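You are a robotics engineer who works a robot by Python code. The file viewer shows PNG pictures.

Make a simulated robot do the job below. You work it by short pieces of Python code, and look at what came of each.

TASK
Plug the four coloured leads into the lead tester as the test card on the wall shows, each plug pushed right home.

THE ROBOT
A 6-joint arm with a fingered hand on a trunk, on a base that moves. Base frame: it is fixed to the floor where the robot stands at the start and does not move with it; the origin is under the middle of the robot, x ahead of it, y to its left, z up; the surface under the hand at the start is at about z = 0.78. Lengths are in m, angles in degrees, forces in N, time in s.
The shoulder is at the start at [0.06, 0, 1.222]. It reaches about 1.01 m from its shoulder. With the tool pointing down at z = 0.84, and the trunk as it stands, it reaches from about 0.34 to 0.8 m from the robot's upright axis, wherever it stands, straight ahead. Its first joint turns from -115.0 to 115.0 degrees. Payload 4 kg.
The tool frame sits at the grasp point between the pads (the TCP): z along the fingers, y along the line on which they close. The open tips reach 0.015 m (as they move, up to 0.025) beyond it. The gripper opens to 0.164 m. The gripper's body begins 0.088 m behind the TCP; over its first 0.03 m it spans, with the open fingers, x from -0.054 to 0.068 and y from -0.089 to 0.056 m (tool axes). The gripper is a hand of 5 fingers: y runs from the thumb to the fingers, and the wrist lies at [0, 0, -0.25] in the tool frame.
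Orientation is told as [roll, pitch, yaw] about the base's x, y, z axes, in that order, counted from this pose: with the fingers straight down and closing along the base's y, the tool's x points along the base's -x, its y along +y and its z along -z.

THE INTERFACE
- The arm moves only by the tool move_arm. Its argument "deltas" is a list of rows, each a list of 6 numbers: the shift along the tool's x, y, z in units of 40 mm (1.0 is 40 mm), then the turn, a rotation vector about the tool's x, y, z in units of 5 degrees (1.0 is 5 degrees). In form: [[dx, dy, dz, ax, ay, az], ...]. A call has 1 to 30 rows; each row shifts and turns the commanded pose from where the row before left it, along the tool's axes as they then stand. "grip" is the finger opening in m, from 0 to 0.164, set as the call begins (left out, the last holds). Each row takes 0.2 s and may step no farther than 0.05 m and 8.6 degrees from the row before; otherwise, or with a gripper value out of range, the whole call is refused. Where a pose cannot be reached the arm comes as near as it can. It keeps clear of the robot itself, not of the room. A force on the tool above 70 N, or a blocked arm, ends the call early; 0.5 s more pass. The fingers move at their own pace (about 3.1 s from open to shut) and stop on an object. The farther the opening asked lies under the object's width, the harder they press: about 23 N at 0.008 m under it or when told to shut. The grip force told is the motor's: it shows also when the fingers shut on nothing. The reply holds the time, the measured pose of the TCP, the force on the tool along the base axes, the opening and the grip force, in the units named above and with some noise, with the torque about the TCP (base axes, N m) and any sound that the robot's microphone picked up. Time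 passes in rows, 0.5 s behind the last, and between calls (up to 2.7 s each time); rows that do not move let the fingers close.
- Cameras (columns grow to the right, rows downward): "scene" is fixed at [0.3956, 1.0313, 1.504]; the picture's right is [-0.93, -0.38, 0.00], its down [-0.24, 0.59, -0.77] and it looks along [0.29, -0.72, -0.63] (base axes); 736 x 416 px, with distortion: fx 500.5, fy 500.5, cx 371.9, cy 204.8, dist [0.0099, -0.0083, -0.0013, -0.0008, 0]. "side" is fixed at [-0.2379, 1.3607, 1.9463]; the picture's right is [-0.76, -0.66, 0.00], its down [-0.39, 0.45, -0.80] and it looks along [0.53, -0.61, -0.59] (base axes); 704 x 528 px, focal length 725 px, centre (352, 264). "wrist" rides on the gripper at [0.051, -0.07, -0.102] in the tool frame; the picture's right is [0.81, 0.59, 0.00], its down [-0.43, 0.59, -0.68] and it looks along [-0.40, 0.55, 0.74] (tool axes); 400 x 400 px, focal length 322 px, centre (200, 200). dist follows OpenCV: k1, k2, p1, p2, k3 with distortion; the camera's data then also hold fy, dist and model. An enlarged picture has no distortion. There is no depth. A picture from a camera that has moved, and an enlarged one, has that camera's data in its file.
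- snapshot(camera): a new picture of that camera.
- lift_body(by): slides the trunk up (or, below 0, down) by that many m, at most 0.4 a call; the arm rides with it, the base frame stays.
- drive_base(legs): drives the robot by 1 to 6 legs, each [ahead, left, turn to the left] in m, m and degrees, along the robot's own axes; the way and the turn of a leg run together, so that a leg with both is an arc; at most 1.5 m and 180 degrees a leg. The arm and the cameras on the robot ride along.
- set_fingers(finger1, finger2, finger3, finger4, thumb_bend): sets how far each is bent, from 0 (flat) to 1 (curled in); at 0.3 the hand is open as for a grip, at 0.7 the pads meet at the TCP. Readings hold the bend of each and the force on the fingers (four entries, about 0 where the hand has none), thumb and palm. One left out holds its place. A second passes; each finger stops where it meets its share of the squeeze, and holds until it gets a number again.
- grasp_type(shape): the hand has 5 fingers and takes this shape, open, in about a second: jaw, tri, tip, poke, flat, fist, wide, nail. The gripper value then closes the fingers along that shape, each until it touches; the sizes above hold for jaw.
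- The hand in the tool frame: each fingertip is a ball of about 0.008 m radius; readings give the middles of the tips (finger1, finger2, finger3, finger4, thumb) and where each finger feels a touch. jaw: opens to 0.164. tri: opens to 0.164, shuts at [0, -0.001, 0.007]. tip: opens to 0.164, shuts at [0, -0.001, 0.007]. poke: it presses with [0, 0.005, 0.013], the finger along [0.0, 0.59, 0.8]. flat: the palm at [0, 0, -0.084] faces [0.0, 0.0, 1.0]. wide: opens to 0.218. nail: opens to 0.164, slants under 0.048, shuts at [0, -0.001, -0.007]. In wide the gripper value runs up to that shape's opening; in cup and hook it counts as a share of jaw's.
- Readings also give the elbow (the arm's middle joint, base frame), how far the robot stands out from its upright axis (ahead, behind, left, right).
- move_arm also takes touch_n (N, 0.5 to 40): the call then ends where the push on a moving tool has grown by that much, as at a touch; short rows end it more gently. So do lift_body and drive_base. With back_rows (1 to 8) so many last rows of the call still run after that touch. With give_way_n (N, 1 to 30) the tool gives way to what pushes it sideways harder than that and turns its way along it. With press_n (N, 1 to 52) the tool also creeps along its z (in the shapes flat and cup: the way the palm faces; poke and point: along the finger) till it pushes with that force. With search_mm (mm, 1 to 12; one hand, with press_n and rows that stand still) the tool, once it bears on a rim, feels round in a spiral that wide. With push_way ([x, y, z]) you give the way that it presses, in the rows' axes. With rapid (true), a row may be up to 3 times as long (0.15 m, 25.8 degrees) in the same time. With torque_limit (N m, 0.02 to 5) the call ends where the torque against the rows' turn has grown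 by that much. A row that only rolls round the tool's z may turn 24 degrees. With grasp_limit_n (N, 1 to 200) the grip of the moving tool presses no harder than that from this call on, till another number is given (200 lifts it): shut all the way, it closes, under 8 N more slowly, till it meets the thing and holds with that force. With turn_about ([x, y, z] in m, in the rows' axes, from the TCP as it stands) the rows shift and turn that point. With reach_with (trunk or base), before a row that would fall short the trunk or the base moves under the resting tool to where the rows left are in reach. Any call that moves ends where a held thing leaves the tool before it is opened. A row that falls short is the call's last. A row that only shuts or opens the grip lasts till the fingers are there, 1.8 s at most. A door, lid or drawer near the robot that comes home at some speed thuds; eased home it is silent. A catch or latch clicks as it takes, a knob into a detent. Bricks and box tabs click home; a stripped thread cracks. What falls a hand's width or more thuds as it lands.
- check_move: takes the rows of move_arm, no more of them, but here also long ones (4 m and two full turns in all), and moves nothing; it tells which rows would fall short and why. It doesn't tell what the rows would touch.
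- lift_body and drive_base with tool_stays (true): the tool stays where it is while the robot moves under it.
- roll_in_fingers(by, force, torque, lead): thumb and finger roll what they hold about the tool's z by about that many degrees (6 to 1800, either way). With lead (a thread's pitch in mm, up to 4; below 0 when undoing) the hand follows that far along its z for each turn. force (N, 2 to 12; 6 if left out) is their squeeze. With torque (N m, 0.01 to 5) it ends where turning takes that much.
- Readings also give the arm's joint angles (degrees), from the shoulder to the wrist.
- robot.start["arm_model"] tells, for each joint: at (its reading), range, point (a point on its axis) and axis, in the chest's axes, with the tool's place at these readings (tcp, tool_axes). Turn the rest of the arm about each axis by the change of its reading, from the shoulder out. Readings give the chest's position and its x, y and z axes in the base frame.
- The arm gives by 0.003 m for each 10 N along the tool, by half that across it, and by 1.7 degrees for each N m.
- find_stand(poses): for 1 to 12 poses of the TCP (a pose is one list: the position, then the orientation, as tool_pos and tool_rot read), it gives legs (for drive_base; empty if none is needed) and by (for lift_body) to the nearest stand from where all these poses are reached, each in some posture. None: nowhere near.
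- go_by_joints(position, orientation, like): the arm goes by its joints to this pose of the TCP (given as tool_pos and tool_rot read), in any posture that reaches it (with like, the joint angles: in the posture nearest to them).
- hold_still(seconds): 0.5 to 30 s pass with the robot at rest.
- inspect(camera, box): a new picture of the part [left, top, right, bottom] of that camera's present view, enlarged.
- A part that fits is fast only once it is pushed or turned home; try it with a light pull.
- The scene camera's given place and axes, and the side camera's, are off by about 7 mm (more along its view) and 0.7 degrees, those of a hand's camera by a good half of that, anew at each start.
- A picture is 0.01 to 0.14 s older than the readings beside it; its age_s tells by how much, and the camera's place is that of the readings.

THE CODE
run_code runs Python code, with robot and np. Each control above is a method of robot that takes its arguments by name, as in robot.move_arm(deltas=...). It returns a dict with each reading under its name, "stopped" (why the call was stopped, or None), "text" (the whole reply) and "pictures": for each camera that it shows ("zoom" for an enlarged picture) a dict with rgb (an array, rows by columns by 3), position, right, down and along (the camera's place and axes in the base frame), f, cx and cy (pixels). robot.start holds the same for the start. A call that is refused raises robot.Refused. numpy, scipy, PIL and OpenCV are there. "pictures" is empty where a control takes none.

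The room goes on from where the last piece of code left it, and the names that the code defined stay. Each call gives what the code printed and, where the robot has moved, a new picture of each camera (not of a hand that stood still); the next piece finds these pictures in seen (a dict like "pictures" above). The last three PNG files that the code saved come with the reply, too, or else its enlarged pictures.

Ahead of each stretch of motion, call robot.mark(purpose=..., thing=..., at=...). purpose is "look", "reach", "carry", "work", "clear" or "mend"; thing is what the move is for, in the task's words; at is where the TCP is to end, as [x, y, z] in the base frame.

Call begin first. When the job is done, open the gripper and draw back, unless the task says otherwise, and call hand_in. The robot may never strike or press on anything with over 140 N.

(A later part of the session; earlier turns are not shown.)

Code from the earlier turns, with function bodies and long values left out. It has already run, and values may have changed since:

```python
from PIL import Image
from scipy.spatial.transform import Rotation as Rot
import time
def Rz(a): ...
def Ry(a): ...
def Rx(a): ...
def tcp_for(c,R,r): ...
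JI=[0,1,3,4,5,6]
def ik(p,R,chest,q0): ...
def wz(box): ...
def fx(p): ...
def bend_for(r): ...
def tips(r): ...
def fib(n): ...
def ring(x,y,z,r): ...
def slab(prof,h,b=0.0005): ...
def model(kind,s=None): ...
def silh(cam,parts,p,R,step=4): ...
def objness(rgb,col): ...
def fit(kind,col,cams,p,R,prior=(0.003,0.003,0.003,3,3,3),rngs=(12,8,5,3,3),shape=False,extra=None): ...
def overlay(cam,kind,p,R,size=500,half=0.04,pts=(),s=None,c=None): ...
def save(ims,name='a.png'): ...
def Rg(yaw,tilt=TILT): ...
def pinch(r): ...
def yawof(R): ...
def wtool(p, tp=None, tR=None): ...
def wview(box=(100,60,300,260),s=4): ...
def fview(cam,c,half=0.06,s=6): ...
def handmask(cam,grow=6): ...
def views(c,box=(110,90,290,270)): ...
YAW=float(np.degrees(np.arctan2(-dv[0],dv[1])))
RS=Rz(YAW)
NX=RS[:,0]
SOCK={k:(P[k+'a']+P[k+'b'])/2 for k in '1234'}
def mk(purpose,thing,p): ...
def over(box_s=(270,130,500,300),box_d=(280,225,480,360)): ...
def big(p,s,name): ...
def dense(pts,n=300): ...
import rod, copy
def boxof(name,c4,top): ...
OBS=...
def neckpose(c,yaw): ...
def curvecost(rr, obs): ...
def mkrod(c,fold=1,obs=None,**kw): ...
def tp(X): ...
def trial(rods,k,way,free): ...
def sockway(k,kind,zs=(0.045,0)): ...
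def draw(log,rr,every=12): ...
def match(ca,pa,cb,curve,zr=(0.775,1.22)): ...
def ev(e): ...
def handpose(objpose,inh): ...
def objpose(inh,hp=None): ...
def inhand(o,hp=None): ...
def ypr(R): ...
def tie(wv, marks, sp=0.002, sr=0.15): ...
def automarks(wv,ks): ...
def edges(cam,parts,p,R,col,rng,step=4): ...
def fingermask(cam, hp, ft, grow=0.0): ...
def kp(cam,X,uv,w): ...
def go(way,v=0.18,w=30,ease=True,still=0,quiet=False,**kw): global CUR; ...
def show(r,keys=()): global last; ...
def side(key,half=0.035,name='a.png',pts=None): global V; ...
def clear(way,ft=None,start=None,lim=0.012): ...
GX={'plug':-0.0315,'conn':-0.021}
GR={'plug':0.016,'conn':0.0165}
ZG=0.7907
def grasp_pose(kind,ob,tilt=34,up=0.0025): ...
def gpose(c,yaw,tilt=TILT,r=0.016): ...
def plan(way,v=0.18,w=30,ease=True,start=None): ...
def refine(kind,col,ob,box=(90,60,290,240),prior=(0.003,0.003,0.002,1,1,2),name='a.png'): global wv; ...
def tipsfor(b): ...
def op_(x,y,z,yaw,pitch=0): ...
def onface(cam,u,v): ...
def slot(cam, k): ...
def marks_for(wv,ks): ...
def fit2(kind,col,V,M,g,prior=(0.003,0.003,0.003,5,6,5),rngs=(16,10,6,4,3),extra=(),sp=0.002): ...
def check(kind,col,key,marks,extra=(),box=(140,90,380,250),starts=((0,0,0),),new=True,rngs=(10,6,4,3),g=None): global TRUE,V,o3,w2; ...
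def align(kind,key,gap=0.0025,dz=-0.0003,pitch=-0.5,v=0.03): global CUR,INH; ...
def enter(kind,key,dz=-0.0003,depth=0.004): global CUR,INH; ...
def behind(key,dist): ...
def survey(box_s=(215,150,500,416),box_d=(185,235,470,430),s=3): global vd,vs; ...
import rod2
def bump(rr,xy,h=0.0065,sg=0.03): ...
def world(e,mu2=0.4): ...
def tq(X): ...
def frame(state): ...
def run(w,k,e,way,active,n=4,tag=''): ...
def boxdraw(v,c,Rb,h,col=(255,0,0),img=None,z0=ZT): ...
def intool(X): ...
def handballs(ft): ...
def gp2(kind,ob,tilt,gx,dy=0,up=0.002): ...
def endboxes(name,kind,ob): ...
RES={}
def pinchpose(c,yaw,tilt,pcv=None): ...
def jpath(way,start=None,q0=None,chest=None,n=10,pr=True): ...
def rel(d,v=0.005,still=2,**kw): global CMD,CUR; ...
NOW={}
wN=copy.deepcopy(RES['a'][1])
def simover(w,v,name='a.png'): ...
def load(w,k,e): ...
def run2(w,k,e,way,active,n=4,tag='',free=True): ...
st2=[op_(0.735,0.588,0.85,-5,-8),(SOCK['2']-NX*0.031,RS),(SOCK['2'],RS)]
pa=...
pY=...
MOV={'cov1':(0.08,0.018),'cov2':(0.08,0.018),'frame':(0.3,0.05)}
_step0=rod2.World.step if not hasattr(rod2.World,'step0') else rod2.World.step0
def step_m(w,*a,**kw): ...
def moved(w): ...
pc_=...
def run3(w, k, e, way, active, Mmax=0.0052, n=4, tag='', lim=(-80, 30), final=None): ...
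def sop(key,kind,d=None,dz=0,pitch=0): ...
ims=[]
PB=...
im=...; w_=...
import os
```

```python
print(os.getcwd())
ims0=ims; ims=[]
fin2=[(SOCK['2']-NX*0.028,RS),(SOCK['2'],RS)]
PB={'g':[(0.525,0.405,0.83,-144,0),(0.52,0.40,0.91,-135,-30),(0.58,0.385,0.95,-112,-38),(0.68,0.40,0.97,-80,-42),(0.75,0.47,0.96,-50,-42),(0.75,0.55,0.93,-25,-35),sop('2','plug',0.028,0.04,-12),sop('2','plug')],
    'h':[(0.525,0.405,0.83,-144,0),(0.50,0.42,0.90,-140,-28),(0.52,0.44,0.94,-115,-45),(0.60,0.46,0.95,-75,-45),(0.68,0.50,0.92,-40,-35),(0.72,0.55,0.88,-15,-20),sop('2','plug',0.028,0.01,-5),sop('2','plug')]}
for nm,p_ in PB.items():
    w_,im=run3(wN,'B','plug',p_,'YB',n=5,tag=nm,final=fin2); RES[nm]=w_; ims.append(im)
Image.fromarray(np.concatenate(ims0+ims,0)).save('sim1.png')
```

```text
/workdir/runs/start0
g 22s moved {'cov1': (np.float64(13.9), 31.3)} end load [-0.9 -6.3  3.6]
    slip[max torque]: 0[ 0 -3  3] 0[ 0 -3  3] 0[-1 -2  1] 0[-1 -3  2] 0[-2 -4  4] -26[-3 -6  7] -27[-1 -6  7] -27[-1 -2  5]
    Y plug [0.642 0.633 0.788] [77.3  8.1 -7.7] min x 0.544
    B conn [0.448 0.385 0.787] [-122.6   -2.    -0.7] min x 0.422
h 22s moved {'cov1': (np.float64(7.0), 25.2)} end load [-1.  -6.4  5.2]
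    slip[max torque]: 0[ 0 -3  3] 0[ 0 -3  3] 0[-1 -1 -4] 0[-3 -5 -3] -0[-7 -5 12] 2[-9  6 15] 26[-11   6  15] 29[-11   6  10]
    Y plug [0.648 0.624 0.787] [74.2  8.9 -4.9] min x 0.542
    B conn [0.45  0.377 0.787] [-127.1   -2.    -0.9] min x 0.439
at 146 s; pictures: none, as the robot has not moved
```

View /workdir/runs/start0/sim1.png

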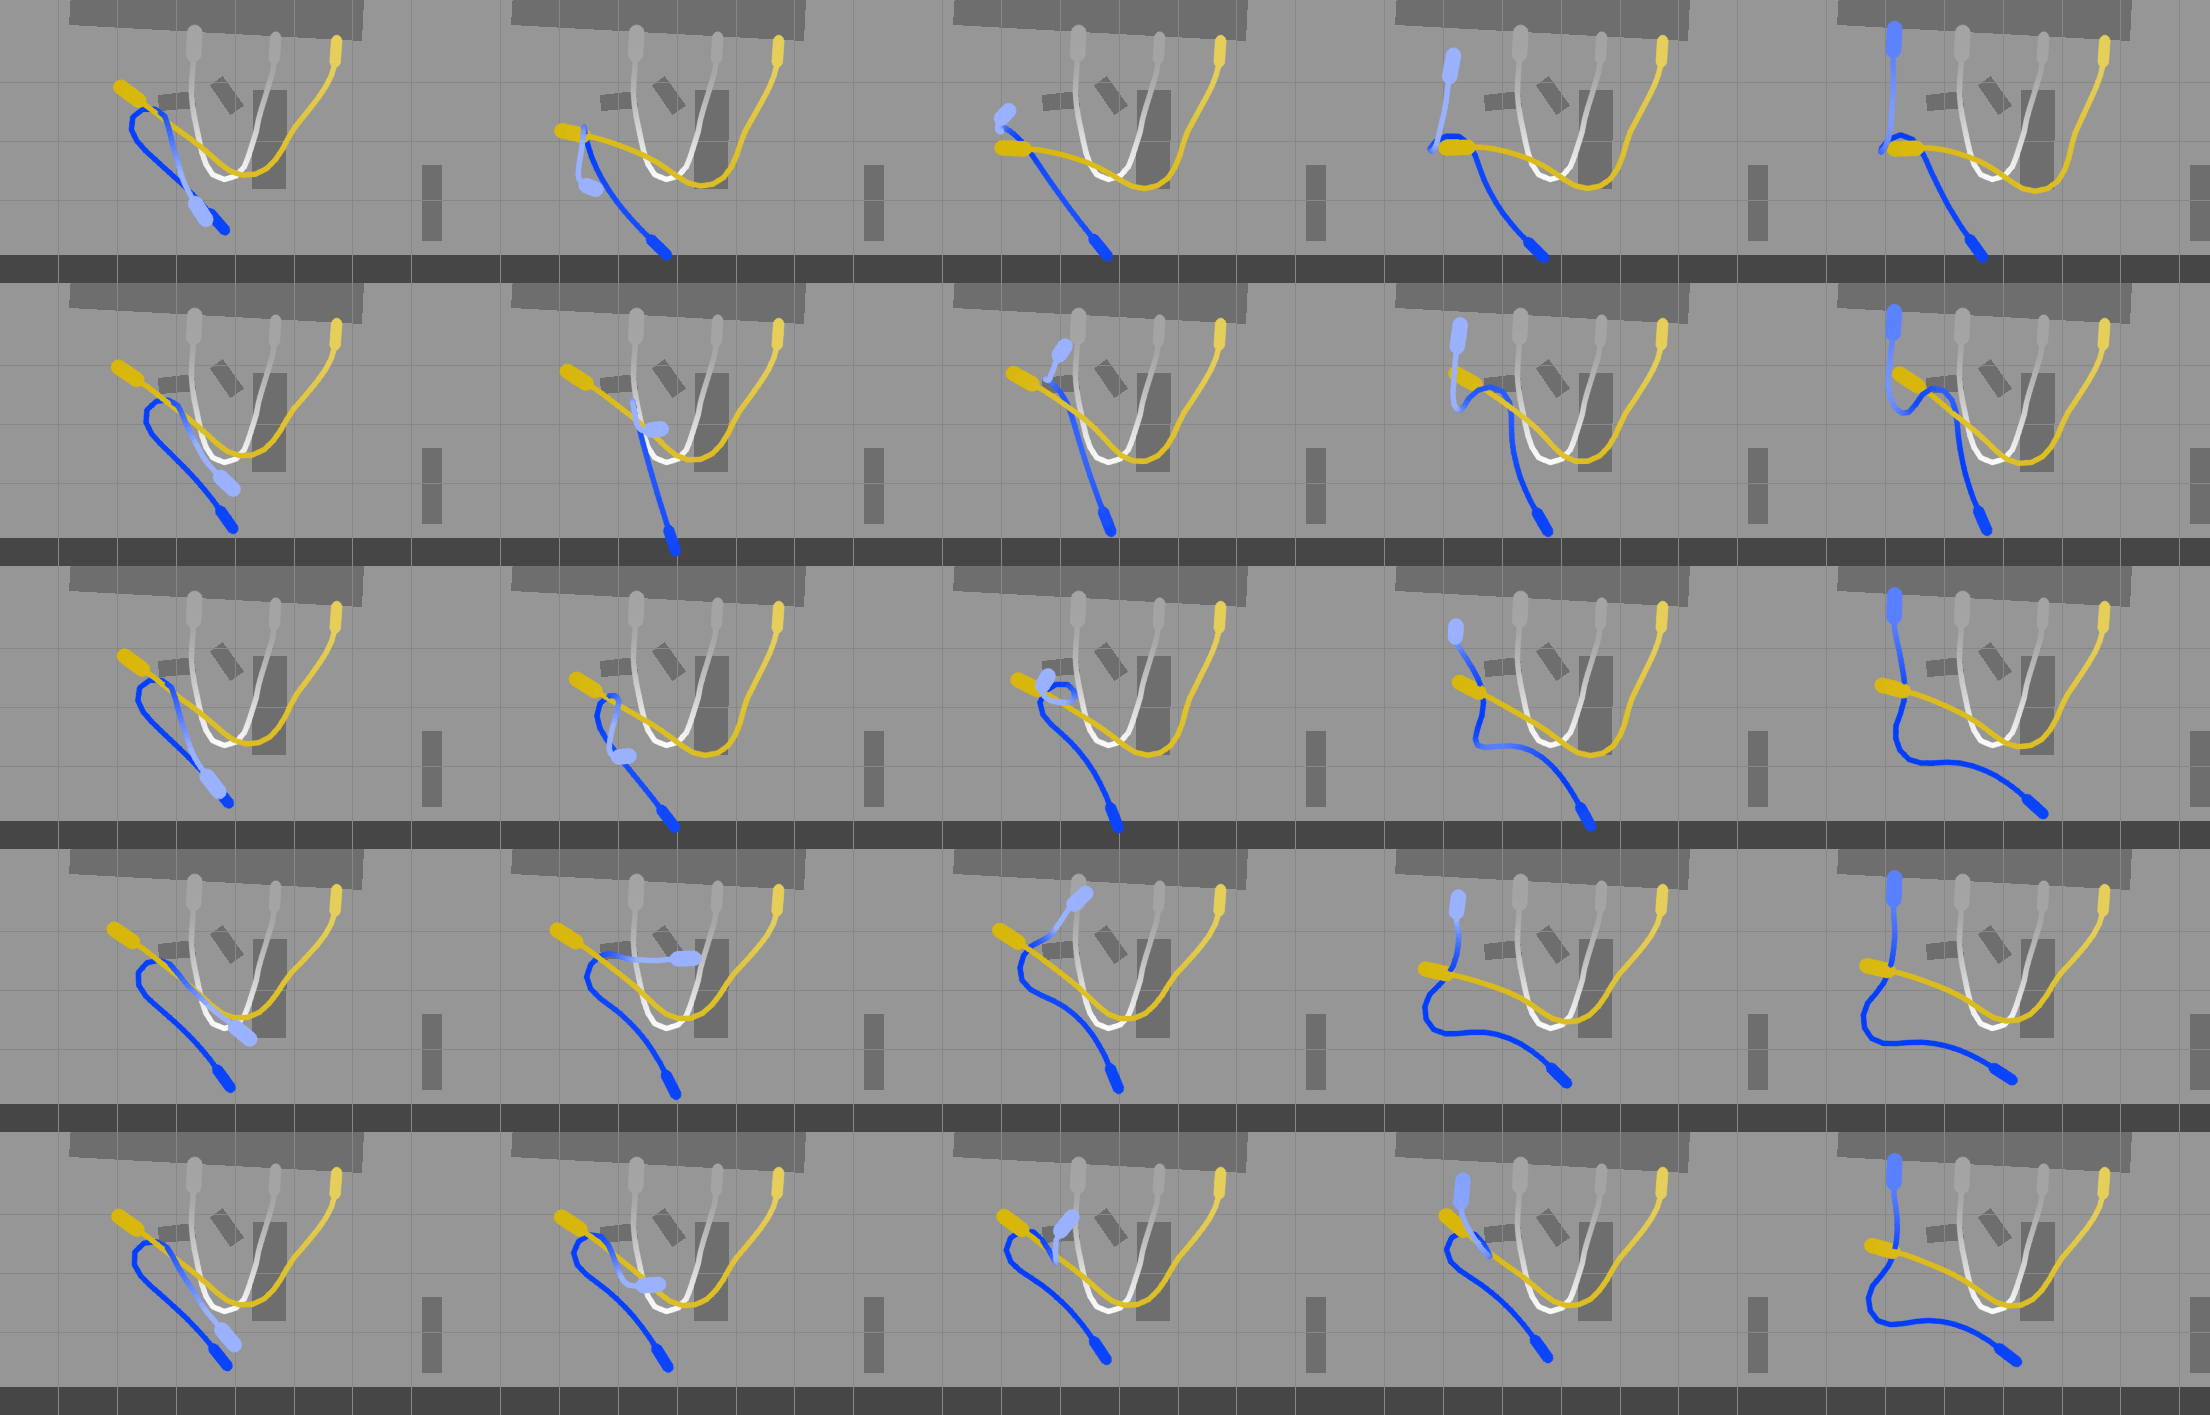

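```python
import multiprocessing as mp, io, contextlib, pickle
def _job(a):
    b=io.StringIO()
    with contextlib.redirect_stdout(b): r=run3(*a[0],**a[1])
    return r,b.getvalue()
def par(jobs):
    out=[None]*len(jobs)
    for i0 in range(0,len(jobs),2):
        ps=[]
        for i in range(i0,min(i0+2,len(jobs))):
            pid=os.fork()
            if pid==0:
                try: pickle.dump(_job(jobs[i]),open('job%d.pkl'%i,'wb'))
                finally: os._exit(0)
            ps.append(pid)
        for pid in ps: os.waitpid(pid,0)
    for i in range(len(jobs)):
        out[i],t=pickle.load(open('job%d.pkl'%i,'rb')); os.remove('job%d.pkl'%i); print(t,end='')
    return out
def batch(w,k,e,PB,active,name='sim1.png',**kw):
    out=par([((w,k,e,p_,active),dict(tag=nm,**kw)) for nm,p_ in PB.items()])
    for nm,o_ in zip(PB,out): RES[nm]=o_[0]
    Image.fromarray(np.concatenate([o_[1] for o_ in out],0)).save(name)
PB={'i':[(0.535,0.415,0.83,-144,0),(0.55,0.44,0.89,-125,0),(0.61,0.465,0.93,-95,0),(0.70,0.49,0.94,-62,0),(0.76,0.54,0.93,-35,0),(0.735,0.585,0.88,-10,0),sop('2','plug')],
    'j':[(0.535,0.415,0.83,-144,0),(0.53,0.46,0.89,-140,0),(0.56,0.50,0.95,-120,0),(0.66,0.52,0.99,-80,0),(0.76,0.55,0.98,-40,0),(0.75,0.59,0.91,-15,0),sop('2','plug')],
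    'k':[(0.54,0.42,0.83,-142,0),(0.58,0.445,0.87,-115,0),(0.65,0.46,0.89,-80,0),(0.71,0.49,0.89,-50,0),(0.72,0.55,0.87,-20,0),(0.69,0.60,0.85,0,0),sop('2','plug')],
    'l':[(0.54,0.42,0.83,-142,0),(0.57,0.46,0.88,-125,0),(0.64,0.49,0.92,-100,0),(0.73,0.51,0.93,-75,0),(0.77,0.57,0.93,-45,0),(0.73,0.62,0.88,-15,0),sop('2','plug')]}
batch(wN,'B','plug',PB,'YB',Mmax=0.002,n=5,lim=(-60,20),final=fin2)
```

```text
Traceback (most recent call last):
  File "code133", line 29, in <module>
    batch(wN,'B','plug',PB,'YB',Mmax=0.002,n=5,lim=(-60,20),final=fin2)
    ~~~~~^^^^^^^^^^^^^^^^^^^^^^^^^^^^^^^^^^^^^^^^^^^^^^^^^^^^^^^^^^^^^^
  File "code133", line 22, in batch
    out=par([((w,k,e,p_,active),dict(tag=nm,**kw)) for nm,p_ in PB.items()])
  File "code133", line 19, in par
    out[i],t=pickle.load(open('job%d.pkl'%i,'rb')); os.remove('job%d.pkl'%i); print(t,end='')
             ~~~~~~~~~~~^^^^^^^^^^^^^^^^^^^^^^^^^^
EOFError: Ran out of input
at 146 s; pictures: none, as the robot has not moved
```

View /workdir/runs/start0/sim1.png

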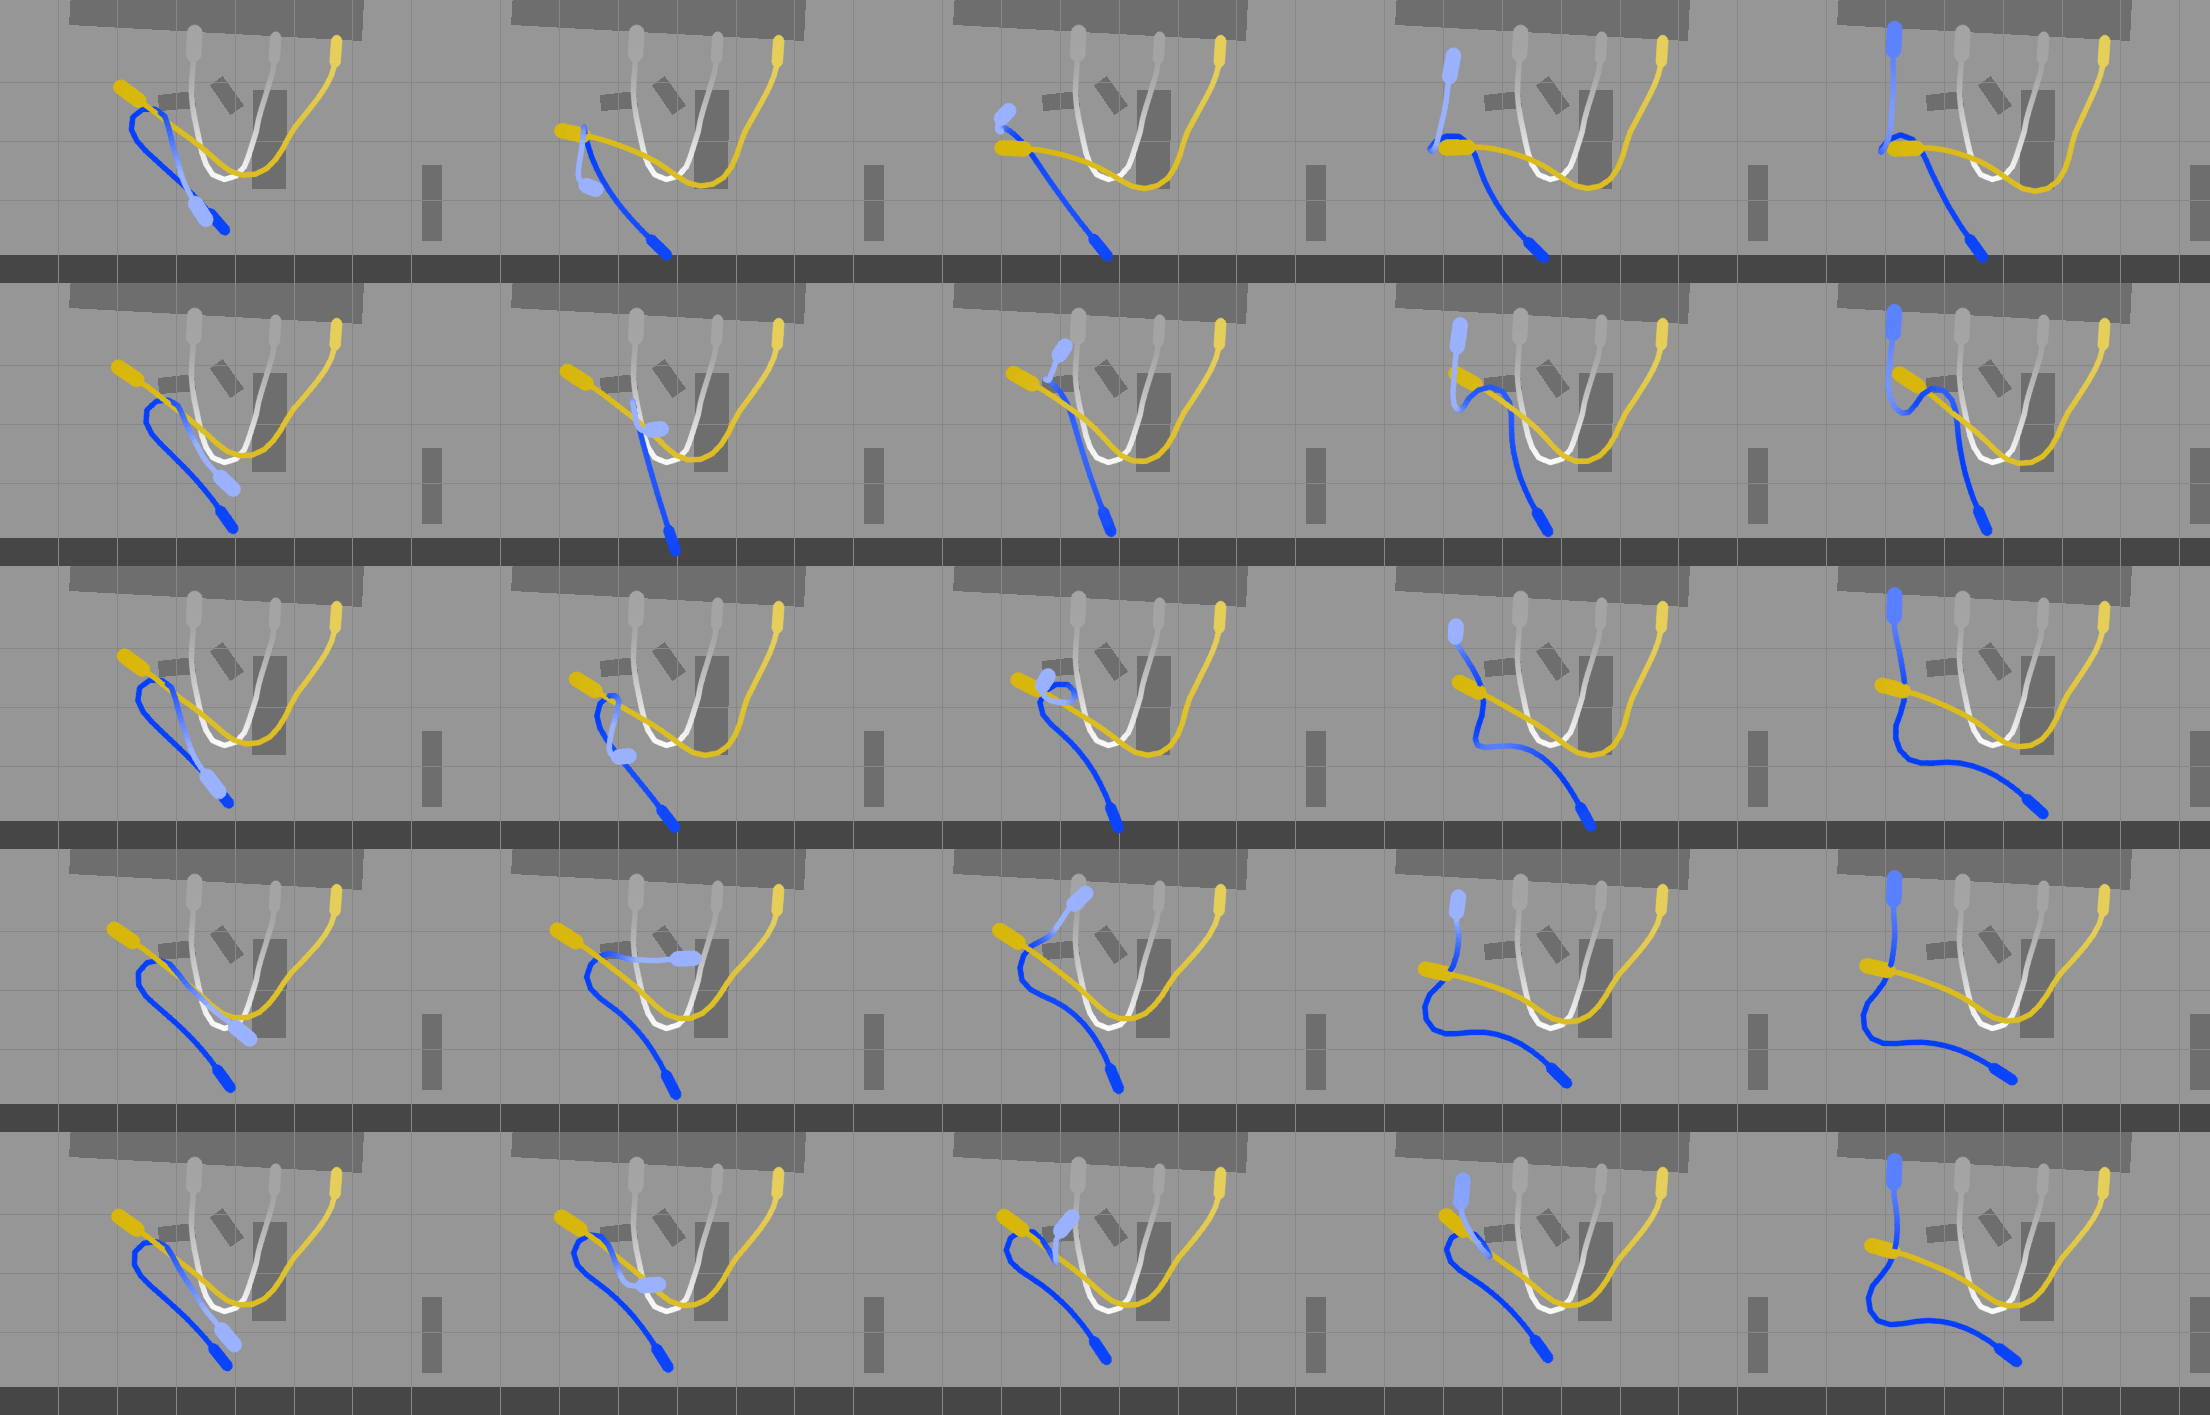

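```python
for i in range(4):
    if os.path.exists('job%d.pkl'%i): os.remove('job%d.pkl'%i)
def batch(w,k,e,PB,active,name='sim1.png',**kw):
    out=[run3(w,k,e,p_,active,tag=nm,**kw) for nm,p_ in PB.items()]
    for nm,o_ in zip(PB,out): RES[nm]=o_[0]
    Image.fromarray(np.concatenate([o_[1] for o_ in out],0)).save(name)
batch(wN,'B','plug',PB,'YB',Mmax=0.002,n=5,lim=(-60,20),final=fin2)
```

```text
i 22s moved {'cov1': (np.float64(3.0), -17.0)} end load [-1.1 -7.8  2.1]
    slip[max torque]: -4[ 0 -2  2] -24[ 0 -3 -2] -60[-2 -3 -2] -60[-2 -6  4] -60[-2 -6  7] -60[-2 -5  7] -45[-1  4  5]
    Y plug [0.681 0.636 0.797] [70.6  7.9 -9.8] min x 0.560
    B conn [0.482 0.422 0.787] [-115.4   -1.9   -0.6] min x 0.462
j 24s moved {'cov1': (np.float64(1.9), -10.5)} end load [-1.1 -7.6  3. ]
    slip[max torque]: -4[ 0 -2  2] -23[ 0 -3  2] -50[-1 -3 -3] -60[-2 -5 -3] -60[-3 -5  5] -60[-3 -8 10] -45[-1 -4  8]
    Y plug [0.678 0.632 0.798] [ 70.8   7.2 -11.5] min x 0.556
    B conn [0.478 0.403 0.787] [-115.4   -2.    -0.6] min x 0.462
k 19s moved {'cov1': (np.float64(4.8), -26.4)} end load [-1.2 -7.9  1.6]
    slip[max torque]: -4[ 0 -2  1] -28[-1 -4 -2] -60[-1 -4 -1] -60[-1 -2  2] -60[-1 -3  2] -60[-1  2  3] -36[0 4 2]
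    Y plug [0.685 0.638 0.799] [69.9  7.3 -8.6] min x 0.560
    B conn [0.514 0.426 0.787] [-107.4   -1.8   -0.6] min x 0.462
l 22s moved {'cov1': (np.float64(5.1), -27.7)} end load [-1.1 -7.4  1.7]
    slip[max torque]: -4[ 0 -2  1] -33[-1 -4 -2] -60[-2 -9  3] -60[ -2 -10   5] -60[-1 -8  8] -60[-1 -8  8] -43[0 3 7]
    Y plug [0.668 0.642 0.791] [73.4  9.2 -8. ] min x 0.560
    B conn [0.498 0.415 0.787] [-110.7   -1.9   -0.6] min x 0.462
at 146 s; pictures: none, as the robot has not moved
```

View /workdir/runs/start0/sim1.png

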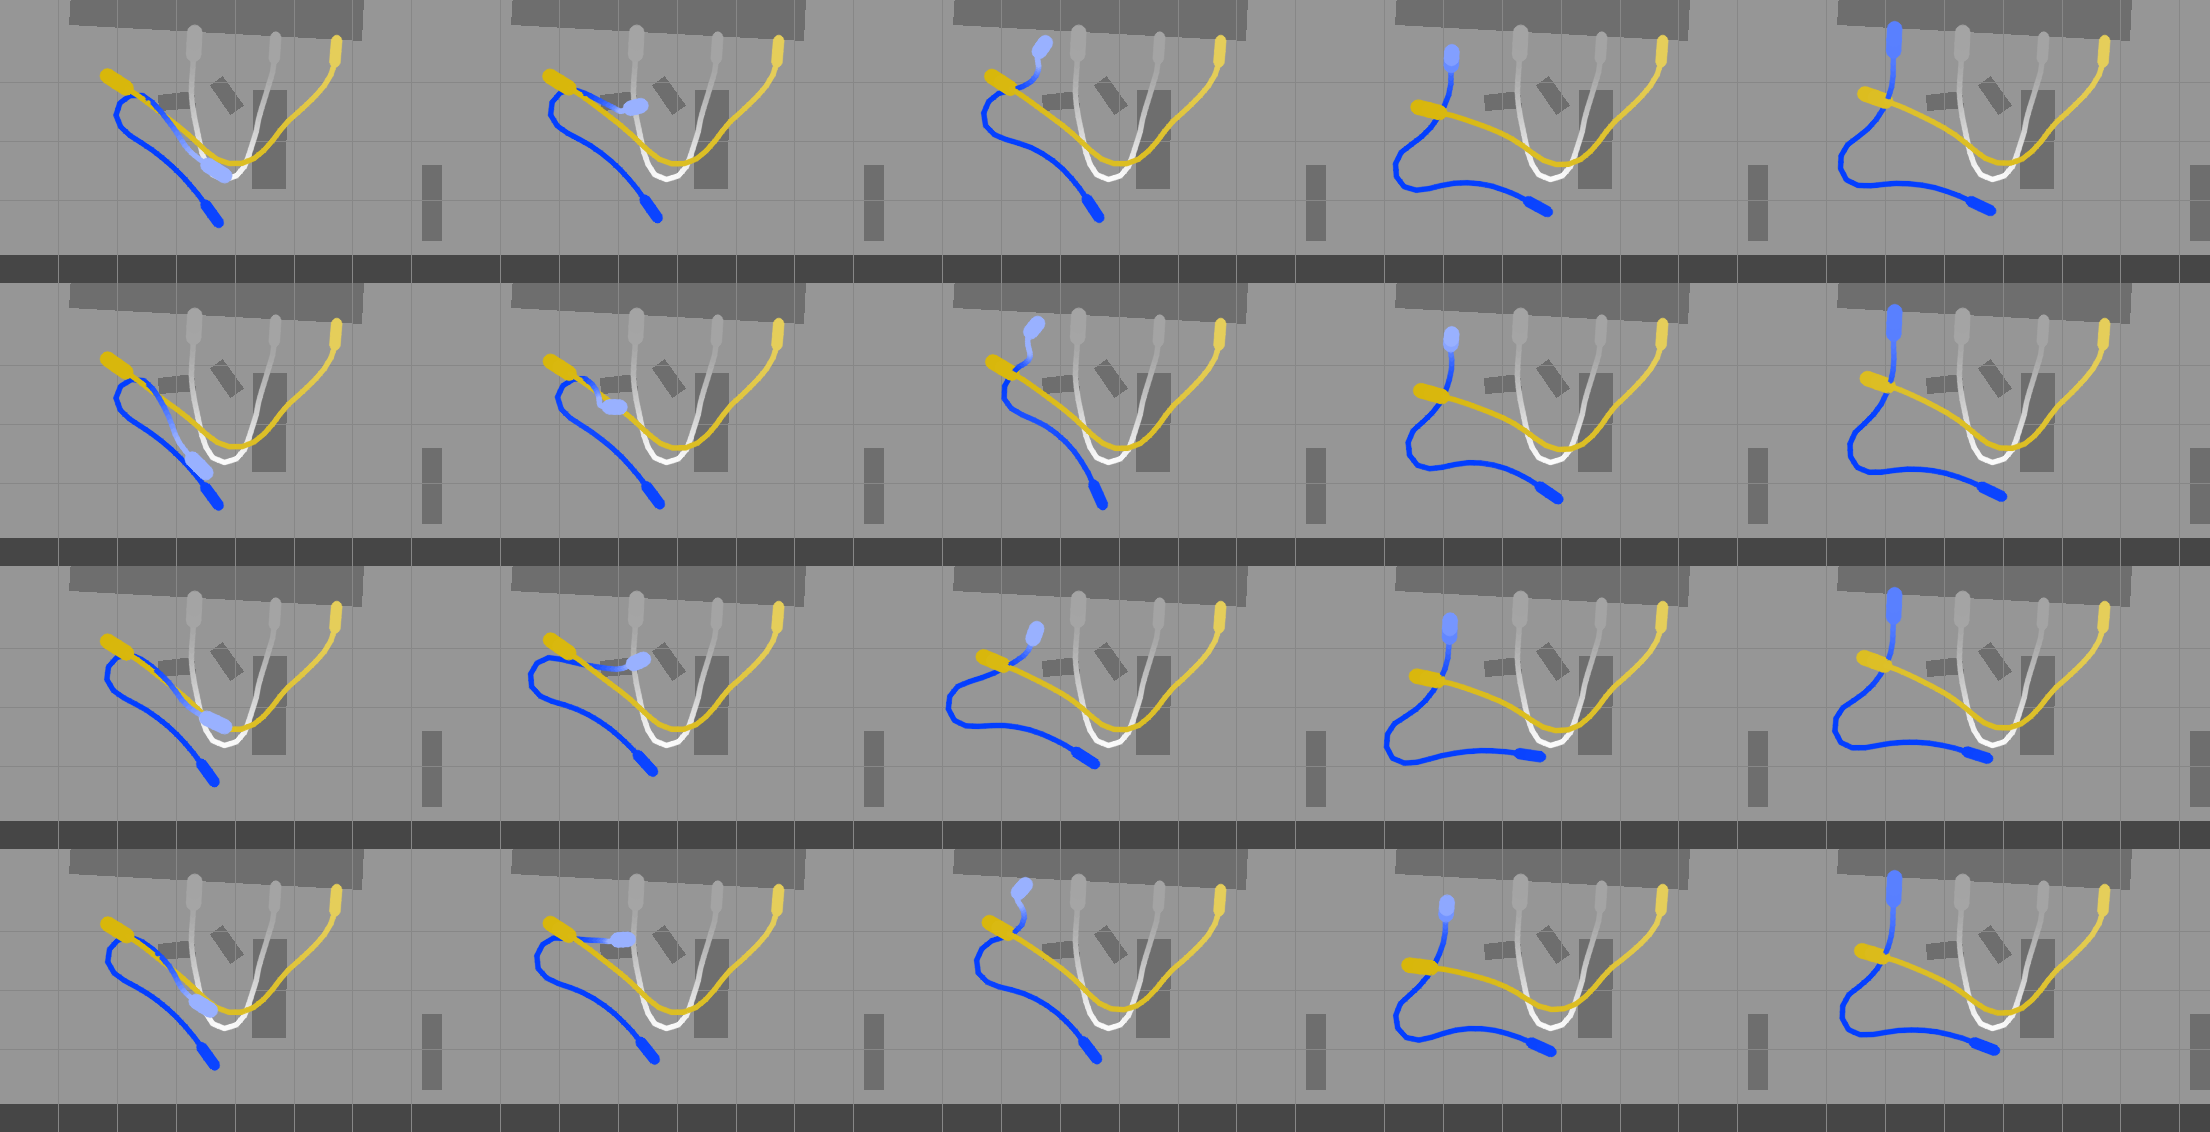

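```python
ob=NOW['Bp']; ch0=np.array(last['chest position'])
def gp3(kind,ob,t0,dy=0,up=0.002,gx=None):
    p,R=ob; y,pi,ro=Rot.from_matrix(R).as_euler('ZYX',degrees=True); c=p+R@[GX[kind] if gx is None else gx,0,0]; c[2]=max(ZG+abs(np.sin(np.radians(ro)))*0.022,c[2]+up)
    Rr=Rz(y)@Ry(pi)@Rx(ro)@Rg(dy,t0); return (tcp_for(c,Rr,GR[kind]),Rr)
for by in (0.329,0.40,0.45,0.50,0.55,0.60):
    ch=ch0+[0,by-0.329,0]; out=[]
    for t0,dy in ((40,0),(40,8),(45,0)):
        g=gp3('plug',ob,t0,dy); q,e=ik(*g,ch,[0,10,0,120,0,60,170]); out.append(np.round(q[JI]).astype(int))
    q2,e=ik(*pinchpose(SOCK['2']-NX*0.05,-3,36),ch,[0,20,0,110,0,15,0])
    q3,e=ik(*pinchpose(SOCK['3']-NX*0.05,-3,34),ch,[0,20,0,110,0,15,0])
    q4,e=ik(*pinchpose(SOCK['A']-NX*0.04,-3,34),ch,[0,20,0,110,0,15,0])
    q5,e=ik(*gp3('plug',NOW['Rp'],35),ch,[0,20,0,110,0,45,-120])
    print(by,*out,'| s2',np.round(q2[JI]).astype(int),'s3',np.round(q3[JI]).astype(int),'A',np.round(q4[JI]).astype(int),'Rp',np.round(q5[JI]).astype(int))
```

```text
0.329 [-17  29 107  -9  73 169] [-19  28 108 -14  71 166] [-18  32 103 -10  78 169] | s2 [-31  28 104 -49  25  75] s3 [-25  24 108 -44  22  65] A [ -8  19 116 -30  13  38] Rp [  35   33  103   23   73 -151]
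0.4 [ -9  27 110 -13  70 163] [-12  26 112 -18  68 161] [-10  30 107 -14  75 164] | s2 [-24  24 110 -51  20  71] s3 [-17  21 113 -41  17  56] A [  1  19 117  -8  10  10] Rp [  41   38   93   20   78 -153]
0.45 [ -3  26 111 -16  69 159] [ -6  25 114 -21  67 157] [ -5  30 108 -18  74 161] | s2 [-18  22 114 -50  16  66] s3 [-11  20 116 -35  14  45] A [  7  19 116  11  11 -14] Rp [  44   43   85   18   82 -155]
0.5 [  2  26 111 -19  68 155] [  0  25 114 -23  65 153] [  1  29 108 -21  73 157] | s2 [-12  20 116 -45  13  57] s3 [ -5  19 117 -23  11  29] A [ 13  20 115  25  13 -33] Rp [  47   48   75   16   87 -156]
0.55 [  8  27 111 -22  67 151] [  6  25 114 -26  64 149] [  7  30 108 -24  71 153] | s2 [ -6  19 118 -35   9  42] s3 [  1  19 117  -6  10   7] A [ 19  22 112  34  15 -46] Rp [  50   55   64   15   93 -157]
0.6 [ 14  28 109 -24  66 147] [ 12  26 112 -29  62 145] [ 12  31 106 -26  70 149] | s2 [  0  19 118 -13   7  15] s3 [  7  19 117  13  11 -17] A [ 24  24 108  38  19 -54] Rp [  53   63   48   14  100 -157]
at 146 s; pictures: none, as the robot has not moved
```

```python
T0=40
G=gp3('plug',NOW['Bp'],T0,3)
def hway(p_,t0=T0,dy=3): return [pinchpose(q[:3],q[3]+dy,t0-q[4]) for q in p_]
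qG=ik(*G,ch0,[0,10,0,120,0,60,170])[0]; print(np.round(qG[JI]))
PB={'m':[(0.535,0.415,0.83,-144,8),(0.54,0.45,0.89,-132,5),(0.58,0.49,0.95,-105,-5),(0.67,0.52,0.98,-70,-20),(0.75,0.55,0.96,-35,-25),(0.74,0.585,0.90,-12,-20),sop('2','plug',pitch=-3)],
    'n':[(0.535,0.415,0.83,-144,8),(0.546,0.42,0.885,-125,0),(0.602,0.445,0.94,-95,-15),(0.69,0.49,0.96,-60,-25),(0.76,0.54,0.95,-30,-25),(0.74,0.58,0.89,-12,-20),sop('2','plug',pitch=-3)]}
for nm,p_ in PB.items():
    print(nm); Q=jpath(hway(p_),start=G,q0=qG,n=12); clear(hway(p_),tipsfor([0.66,0,0,0.66,1]),start=G)
batch(wN,'B','plug',PB,'YB',Mmax=0.0052,n=5,final=fin2)
batch(wN,'B','plug',PB,'YB',Mmax=0.010,n=5,final=fin2,name='sim2.png')
Image.fromarray(np.concatenate([np.array(Image.open(f)) for f in('sim1.png','sim2.png')],0)).save('sim1.png')
```

```text
[-18.  29. 107. -11.  72. 168.]
m
[-18  28 107 -11  73 167] 
[-24  26 100 -13  87 161] 
[-30  26  93 -19  94 154] 
[-35  29  88 -27  99 144] 
[-38  31  85 -37  98 136] 
[-41  32  85 -48  95 128] 
[-42  32  87 -57  88 123] 
[-41  30  92 -66  76 119] 
[-40  28  99 -77  63 120] 
[-39  24 108 -87  50 123] 
[-36  23 113 -95  35 124] 
[-32  26 111 -77  22 100] 
clearance mm {'table/f1': 11.3, 'table/f4': 10.6, 'frame/f1': 11.7}
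n
[-18  28 107 -11  74 167] 
[-22  27 101 -14  85 161] 
[-26  27  99 -22  91 153] 
[-31  28  95 -31  95 146] 
[-35  30  93 -41  96 138] 
[-38  30  94 -51  91 132] 
[-40  29  96 -61  85 127] 
[-40  28  99 -70  75 124] 
[-38  27 102 -80  61 122] 
[-38  24 109 -89  49 124] 
[-36  24 114 -98  35 127] 
[-32  26 111 -77  22 100] 
clearance mm {'table/f1': 11.7, 'table/f4': 11.0}
m 26s moved {'cov1': (np.float64(1.7), -9.4)} end load [-1.1 -7.9  2.5]
    slip[max torque]: 0[ 0 -4  2] -8[ 0 -6  2] -26[-2 -6 -3] -49[-3 -6 -3] -55[-3 -6  6] -58[-2 -7  8] -55[0 6 6]
    Y plug [0.688 0.632 0.802] [ 69.5   6.7 -15.1] min x 0.558
    B conn [0.475 0.41  0.787] [-116.5   -2.    -0.6] min x 0.460
n 21s moved {'cov1': (np.float64(1.2), -6.6)} end load [-1.1 -7.2  2.8]
    slip[max torque]: 0[ 0 -4  2] -4[-1 -6  2] -8[-2 -6 -2] -8[-4 -5  5] -8[-5 -5 10] -8[-8  3 17] 16[-9  7 19]
    Y plug [0.662 0.637 0.79 ] [73.7  9.8 -8.8] min x 0.550
    B conn [0.48  0.405 0.787] [-115.1   -1.9   -0.7] min x 0.460
m 24s moved {'cov1': (np.float64(1.7), -9.4)} end load [-1.1 -7.1  3.9]
    slip[max torque]: 0[ 0 -4  2] 0[ 0 -7  2] 0[ -1 -10  -4] 0[ -3 -10  -4] 0[-6 -6  7] 0[-9  4 13] 6[-10  11  15]
    Y plug [0.661 0.634 0.787] [73.7 11.  -8.9] min x 0.552
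    B conn [0.473 0.398 0.787] [-119.6   -2.    -0.8] min x 0.461
n 22s moved {'cov1': (np.float64(1.2), -6.6)} end load [-1.1 -7.   4.1]
    slip[max torque]: 0[ 0 -4  2] 0[-1 -6  2] 0[-2 -6 -2] 0[-4 -6  4] 0[-6 -4  9] 0[-9  5 15] 5[-10  11  15]
    Y plug [0.663 0.635 0.787] [73.2 11.4 -7.5] min x 0.553
    B conn [0.472 0.397 0.787] [-121.    -2.    -0.8] min x 0.461
at 146 s; pictures: none, as the robot has not moved
```

View /workdir/runs/start0/sim1.png

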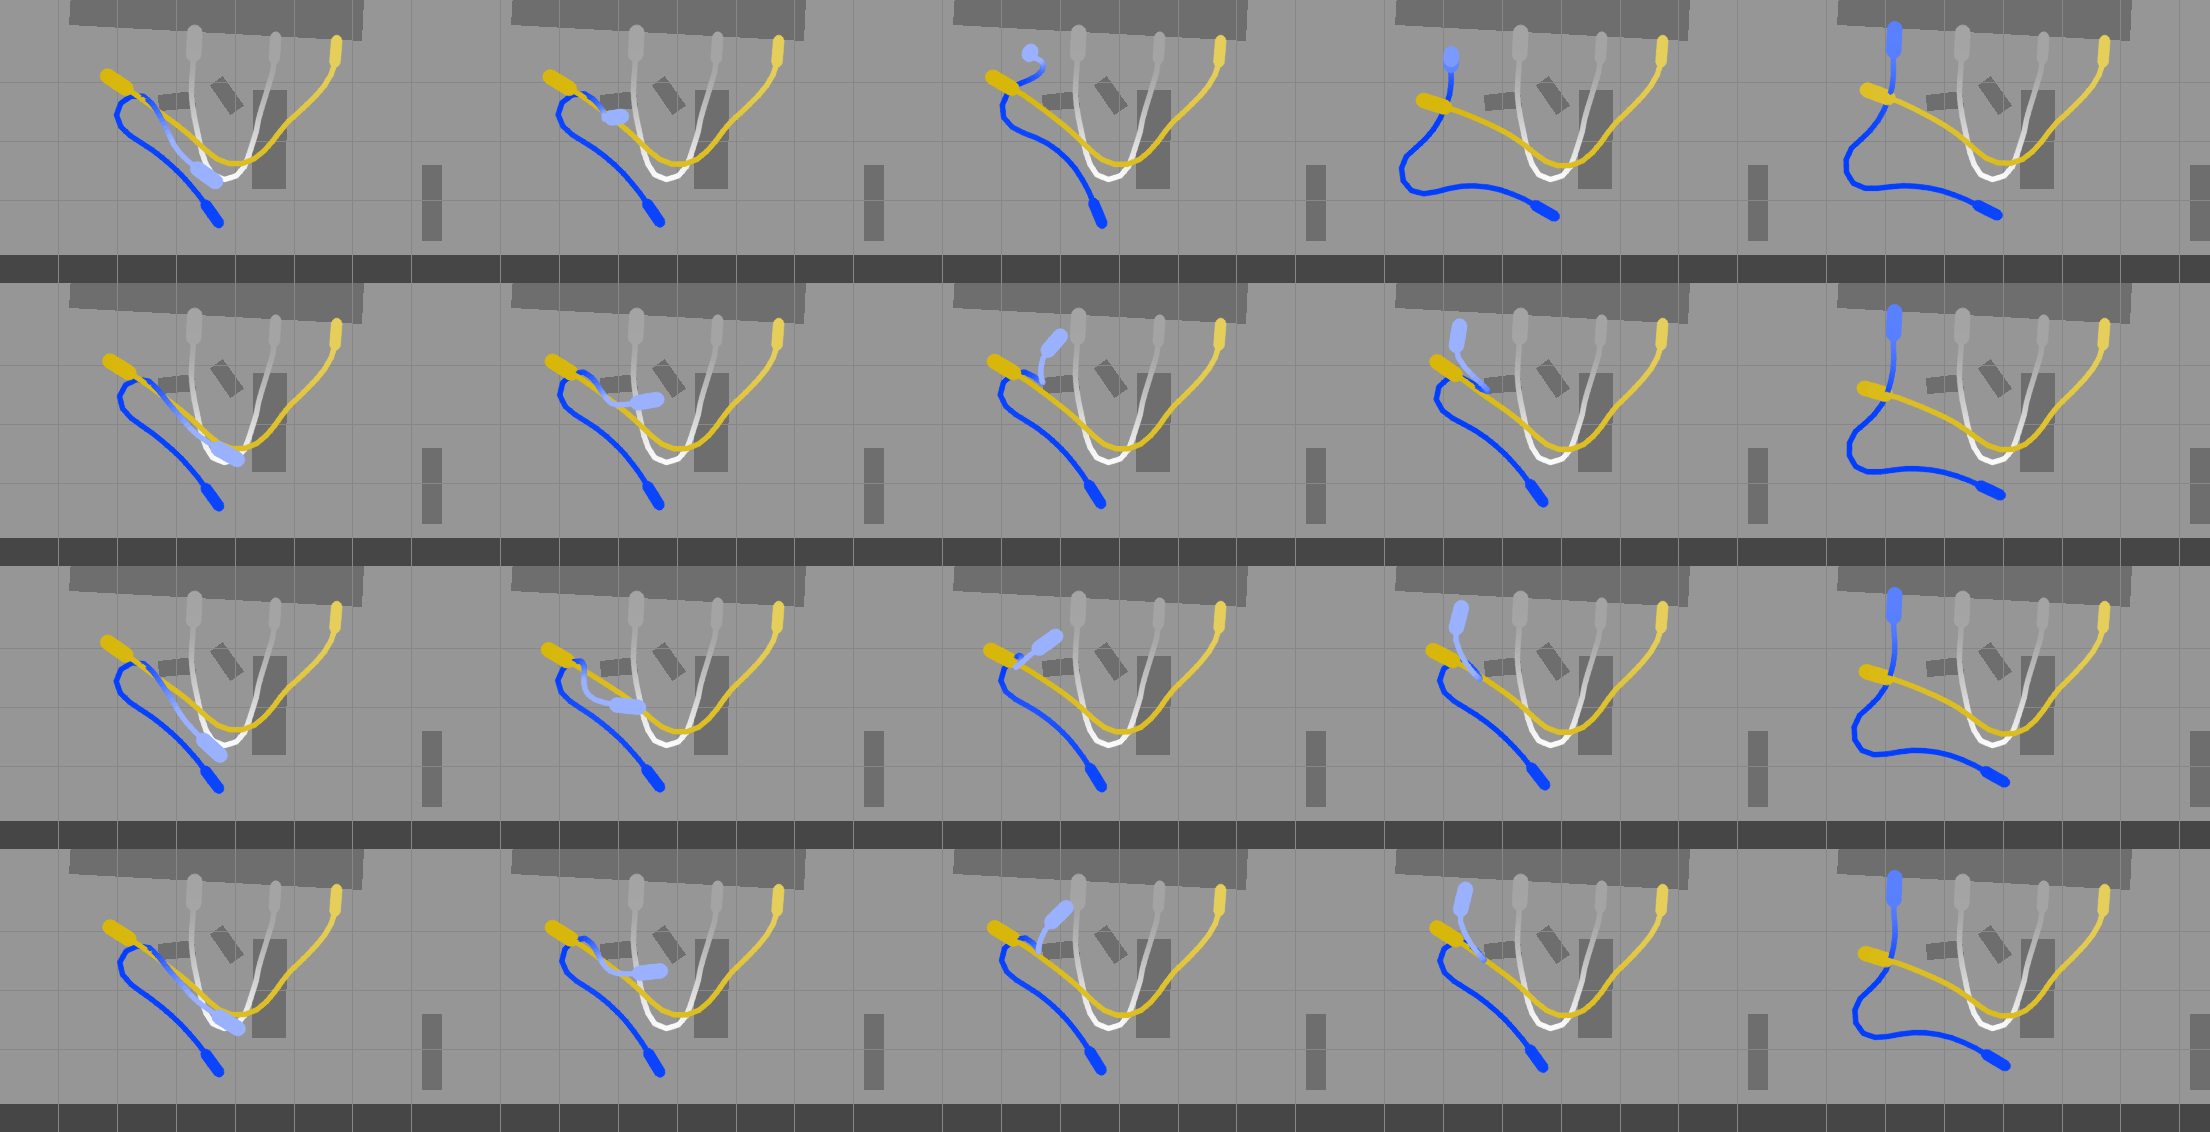

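```python
PB={'o':[(0.535,0.415,0.83,-144,8),(0.546,0.42,0.885,-125,0),(0.602,0.44,0.935,-97,-15),(0.69,0.475,0.945,-72,-27),(0.74,0.52,0.915,-52,-30),(0.728,0.555,0.865,-32,-22),sop('2','plug',pitch=-3)],
    'p':[(0.535,0.415,0.83,-144,8),(0.546,0.415,0.885,-125,0),(0.602,0.43,0.925,-100,-15),(0.68,0.46,0.925,-78,-25),(0.72,0.51,0.885,-60,-25),(0.715,0.56,0.85,-35,-15),sop('2','plug',pitch=-3)]}
for dz in (0.1,0.15,0.2,0.25):
    ch=ch0+[0,0,dz]; qG=ik(*G,ch,[0,10,0,120,0,60,170])[0]
    for nm,p_ in PB.items():
        Q=jpath(hway(p_),start=G,q0=qG,chest=ch,pr=False); print(dz,nm,'min',np.round(Q[:,JI].min(0)),'max',np.round(Q[:,JI].max(0)),'end',np.round(Q[-1,JI]))
batch(wN,'B','plug',PB,'YB',Mmax=0.0052,n=5,final=fin2)
batch(wN,'B','plug',PB,'YB',Mmax=0.010,n=5,final=fin2,name='sim2.png')
Image.fromarray(np.concatenate([np.array(Image.open(f)) for f in('sim1.png','sim2.png')],0)).save('sim1.png')
```

```text
0.1 o min [ -41.   36.   89. -105.   22.  131.] max [-18.  49. 110. -11.  88. 169.] end [ -32.   38.  110. -105.   22.  131.]
0.1 p min [ -41.   36.   87. -105.   22.  131.] max [-18.  51. 110. -11.  88. 169.] end [ -32.   38.  110. -105.   22.  131.]
0.15 o min [ -41.   42.   87. -116.   24.  140.] max [-18.  55. 108. -12.  85. 171.] end [ -32.   44.  108. -116.   24.  143.]
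0.15 p min [ -41.   41.   85. -116.   24.  141.] max [-18.  57. 108. -12.  85. 171.] end [ -32.   44.  108. -116.   24.  143.]
0.2 o min [ -41.   48.   84. -124.   26.  144.] max [-18.  61. 106. -12.  82. 172.] end [ -32.   51.  106. -124.   26.  151.]
0.2 p min [ -41.   47.   82. -124.   26.  144.] max [-18.  64. 106. -12.  83. 172.] end [ -32.   51.  106. -124.   26.  151.]
0.25 o min [ -41.   54.   80. -129.   28.  146.] max [-18.  68. 102. -13.  81. 173.] end [ -32.   58.  102. -129.   28.  157.]
0.25 p min [ -41.   54.   77. -129.   28.  146.] max [-18.  71. 102. -13.  81. 173.] end [ -32.   58.  102. -129.   28.  157.]
o 21s moved {'cov1': (np.float64(1.2), -6.0)} end load [-1.1 -7.7  2.1]
    slip[max torque]: 0[ 0 -4  2] -4[-1 -6  2] -5[-1 -5 -2] -20[-3 -6  6] -40[-3 -8 10] -40[ 0 -4  4] -40[0 3 4]
    Y plug [0.678 0.637 0.797] [71.4  7.1 -9.1] min x 0.557
    B conn [0.481 0.421 0.787] [-115.6   -1.9   -0.6] min x 0.460
p 19s moved {'cov1': (np.float64(1.2), -6.6)} end load [-1.2 -7.5  1.6]
    slip[max torque]: 0[ 0 -4  2] -4[-1 -6  2] -4[-1 -5 -2] -10[-3 -6  8] -25[-3 -7 10] -25[ 0 -5  4] -25[-1 -2  4]
    Y plug [0.672 0.643 0.794] [73.1  7.7 -7.2] min x 0.558
    B conn [0.505 0.428 0.787] [-109.6   -1.8   -0.6] min x 0.460
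o 20s moved {'cov1': (np.float64(1.2), -6.6)} end load [-1.1 -7.2  3.8]
    slip[max torque]: 0[ 0 -4  2] 0[-1 -6  2] 0[-1 -6 -2] 0[-4 -6  6] 0[-6 -5 15] 0[-10   8  19] 4[-10  10  18]
    Y plug [0.665 0.637 0.787] [73.3 12.  -8.1] min x 0.555
    B conn [0.476 0.399 0.787] [-119.2   -2.    -0.8] min x 0.460
p 19s moved {'cov1': (np.float64(1.2), -6.6)} end load [-1.2 -5.5  3.7]
    slip[max torque]: 0[ 0 -4  2] 0[-1 -6  2] 0[-1 -6 -2] 0[-4 -6  8] 0[-7 -5 19] 0[-11   9  20] 0[-12  10  18]
    Y plug [0.635 0.647 0.786] [80.3  7.4 -0.6] min x 0.554
    B conn [0.485 0.412 0.787] [-116.3   -1.9   -0.8] min x 0.460
at 146 s; pictures: none, as the robot has not moved
```

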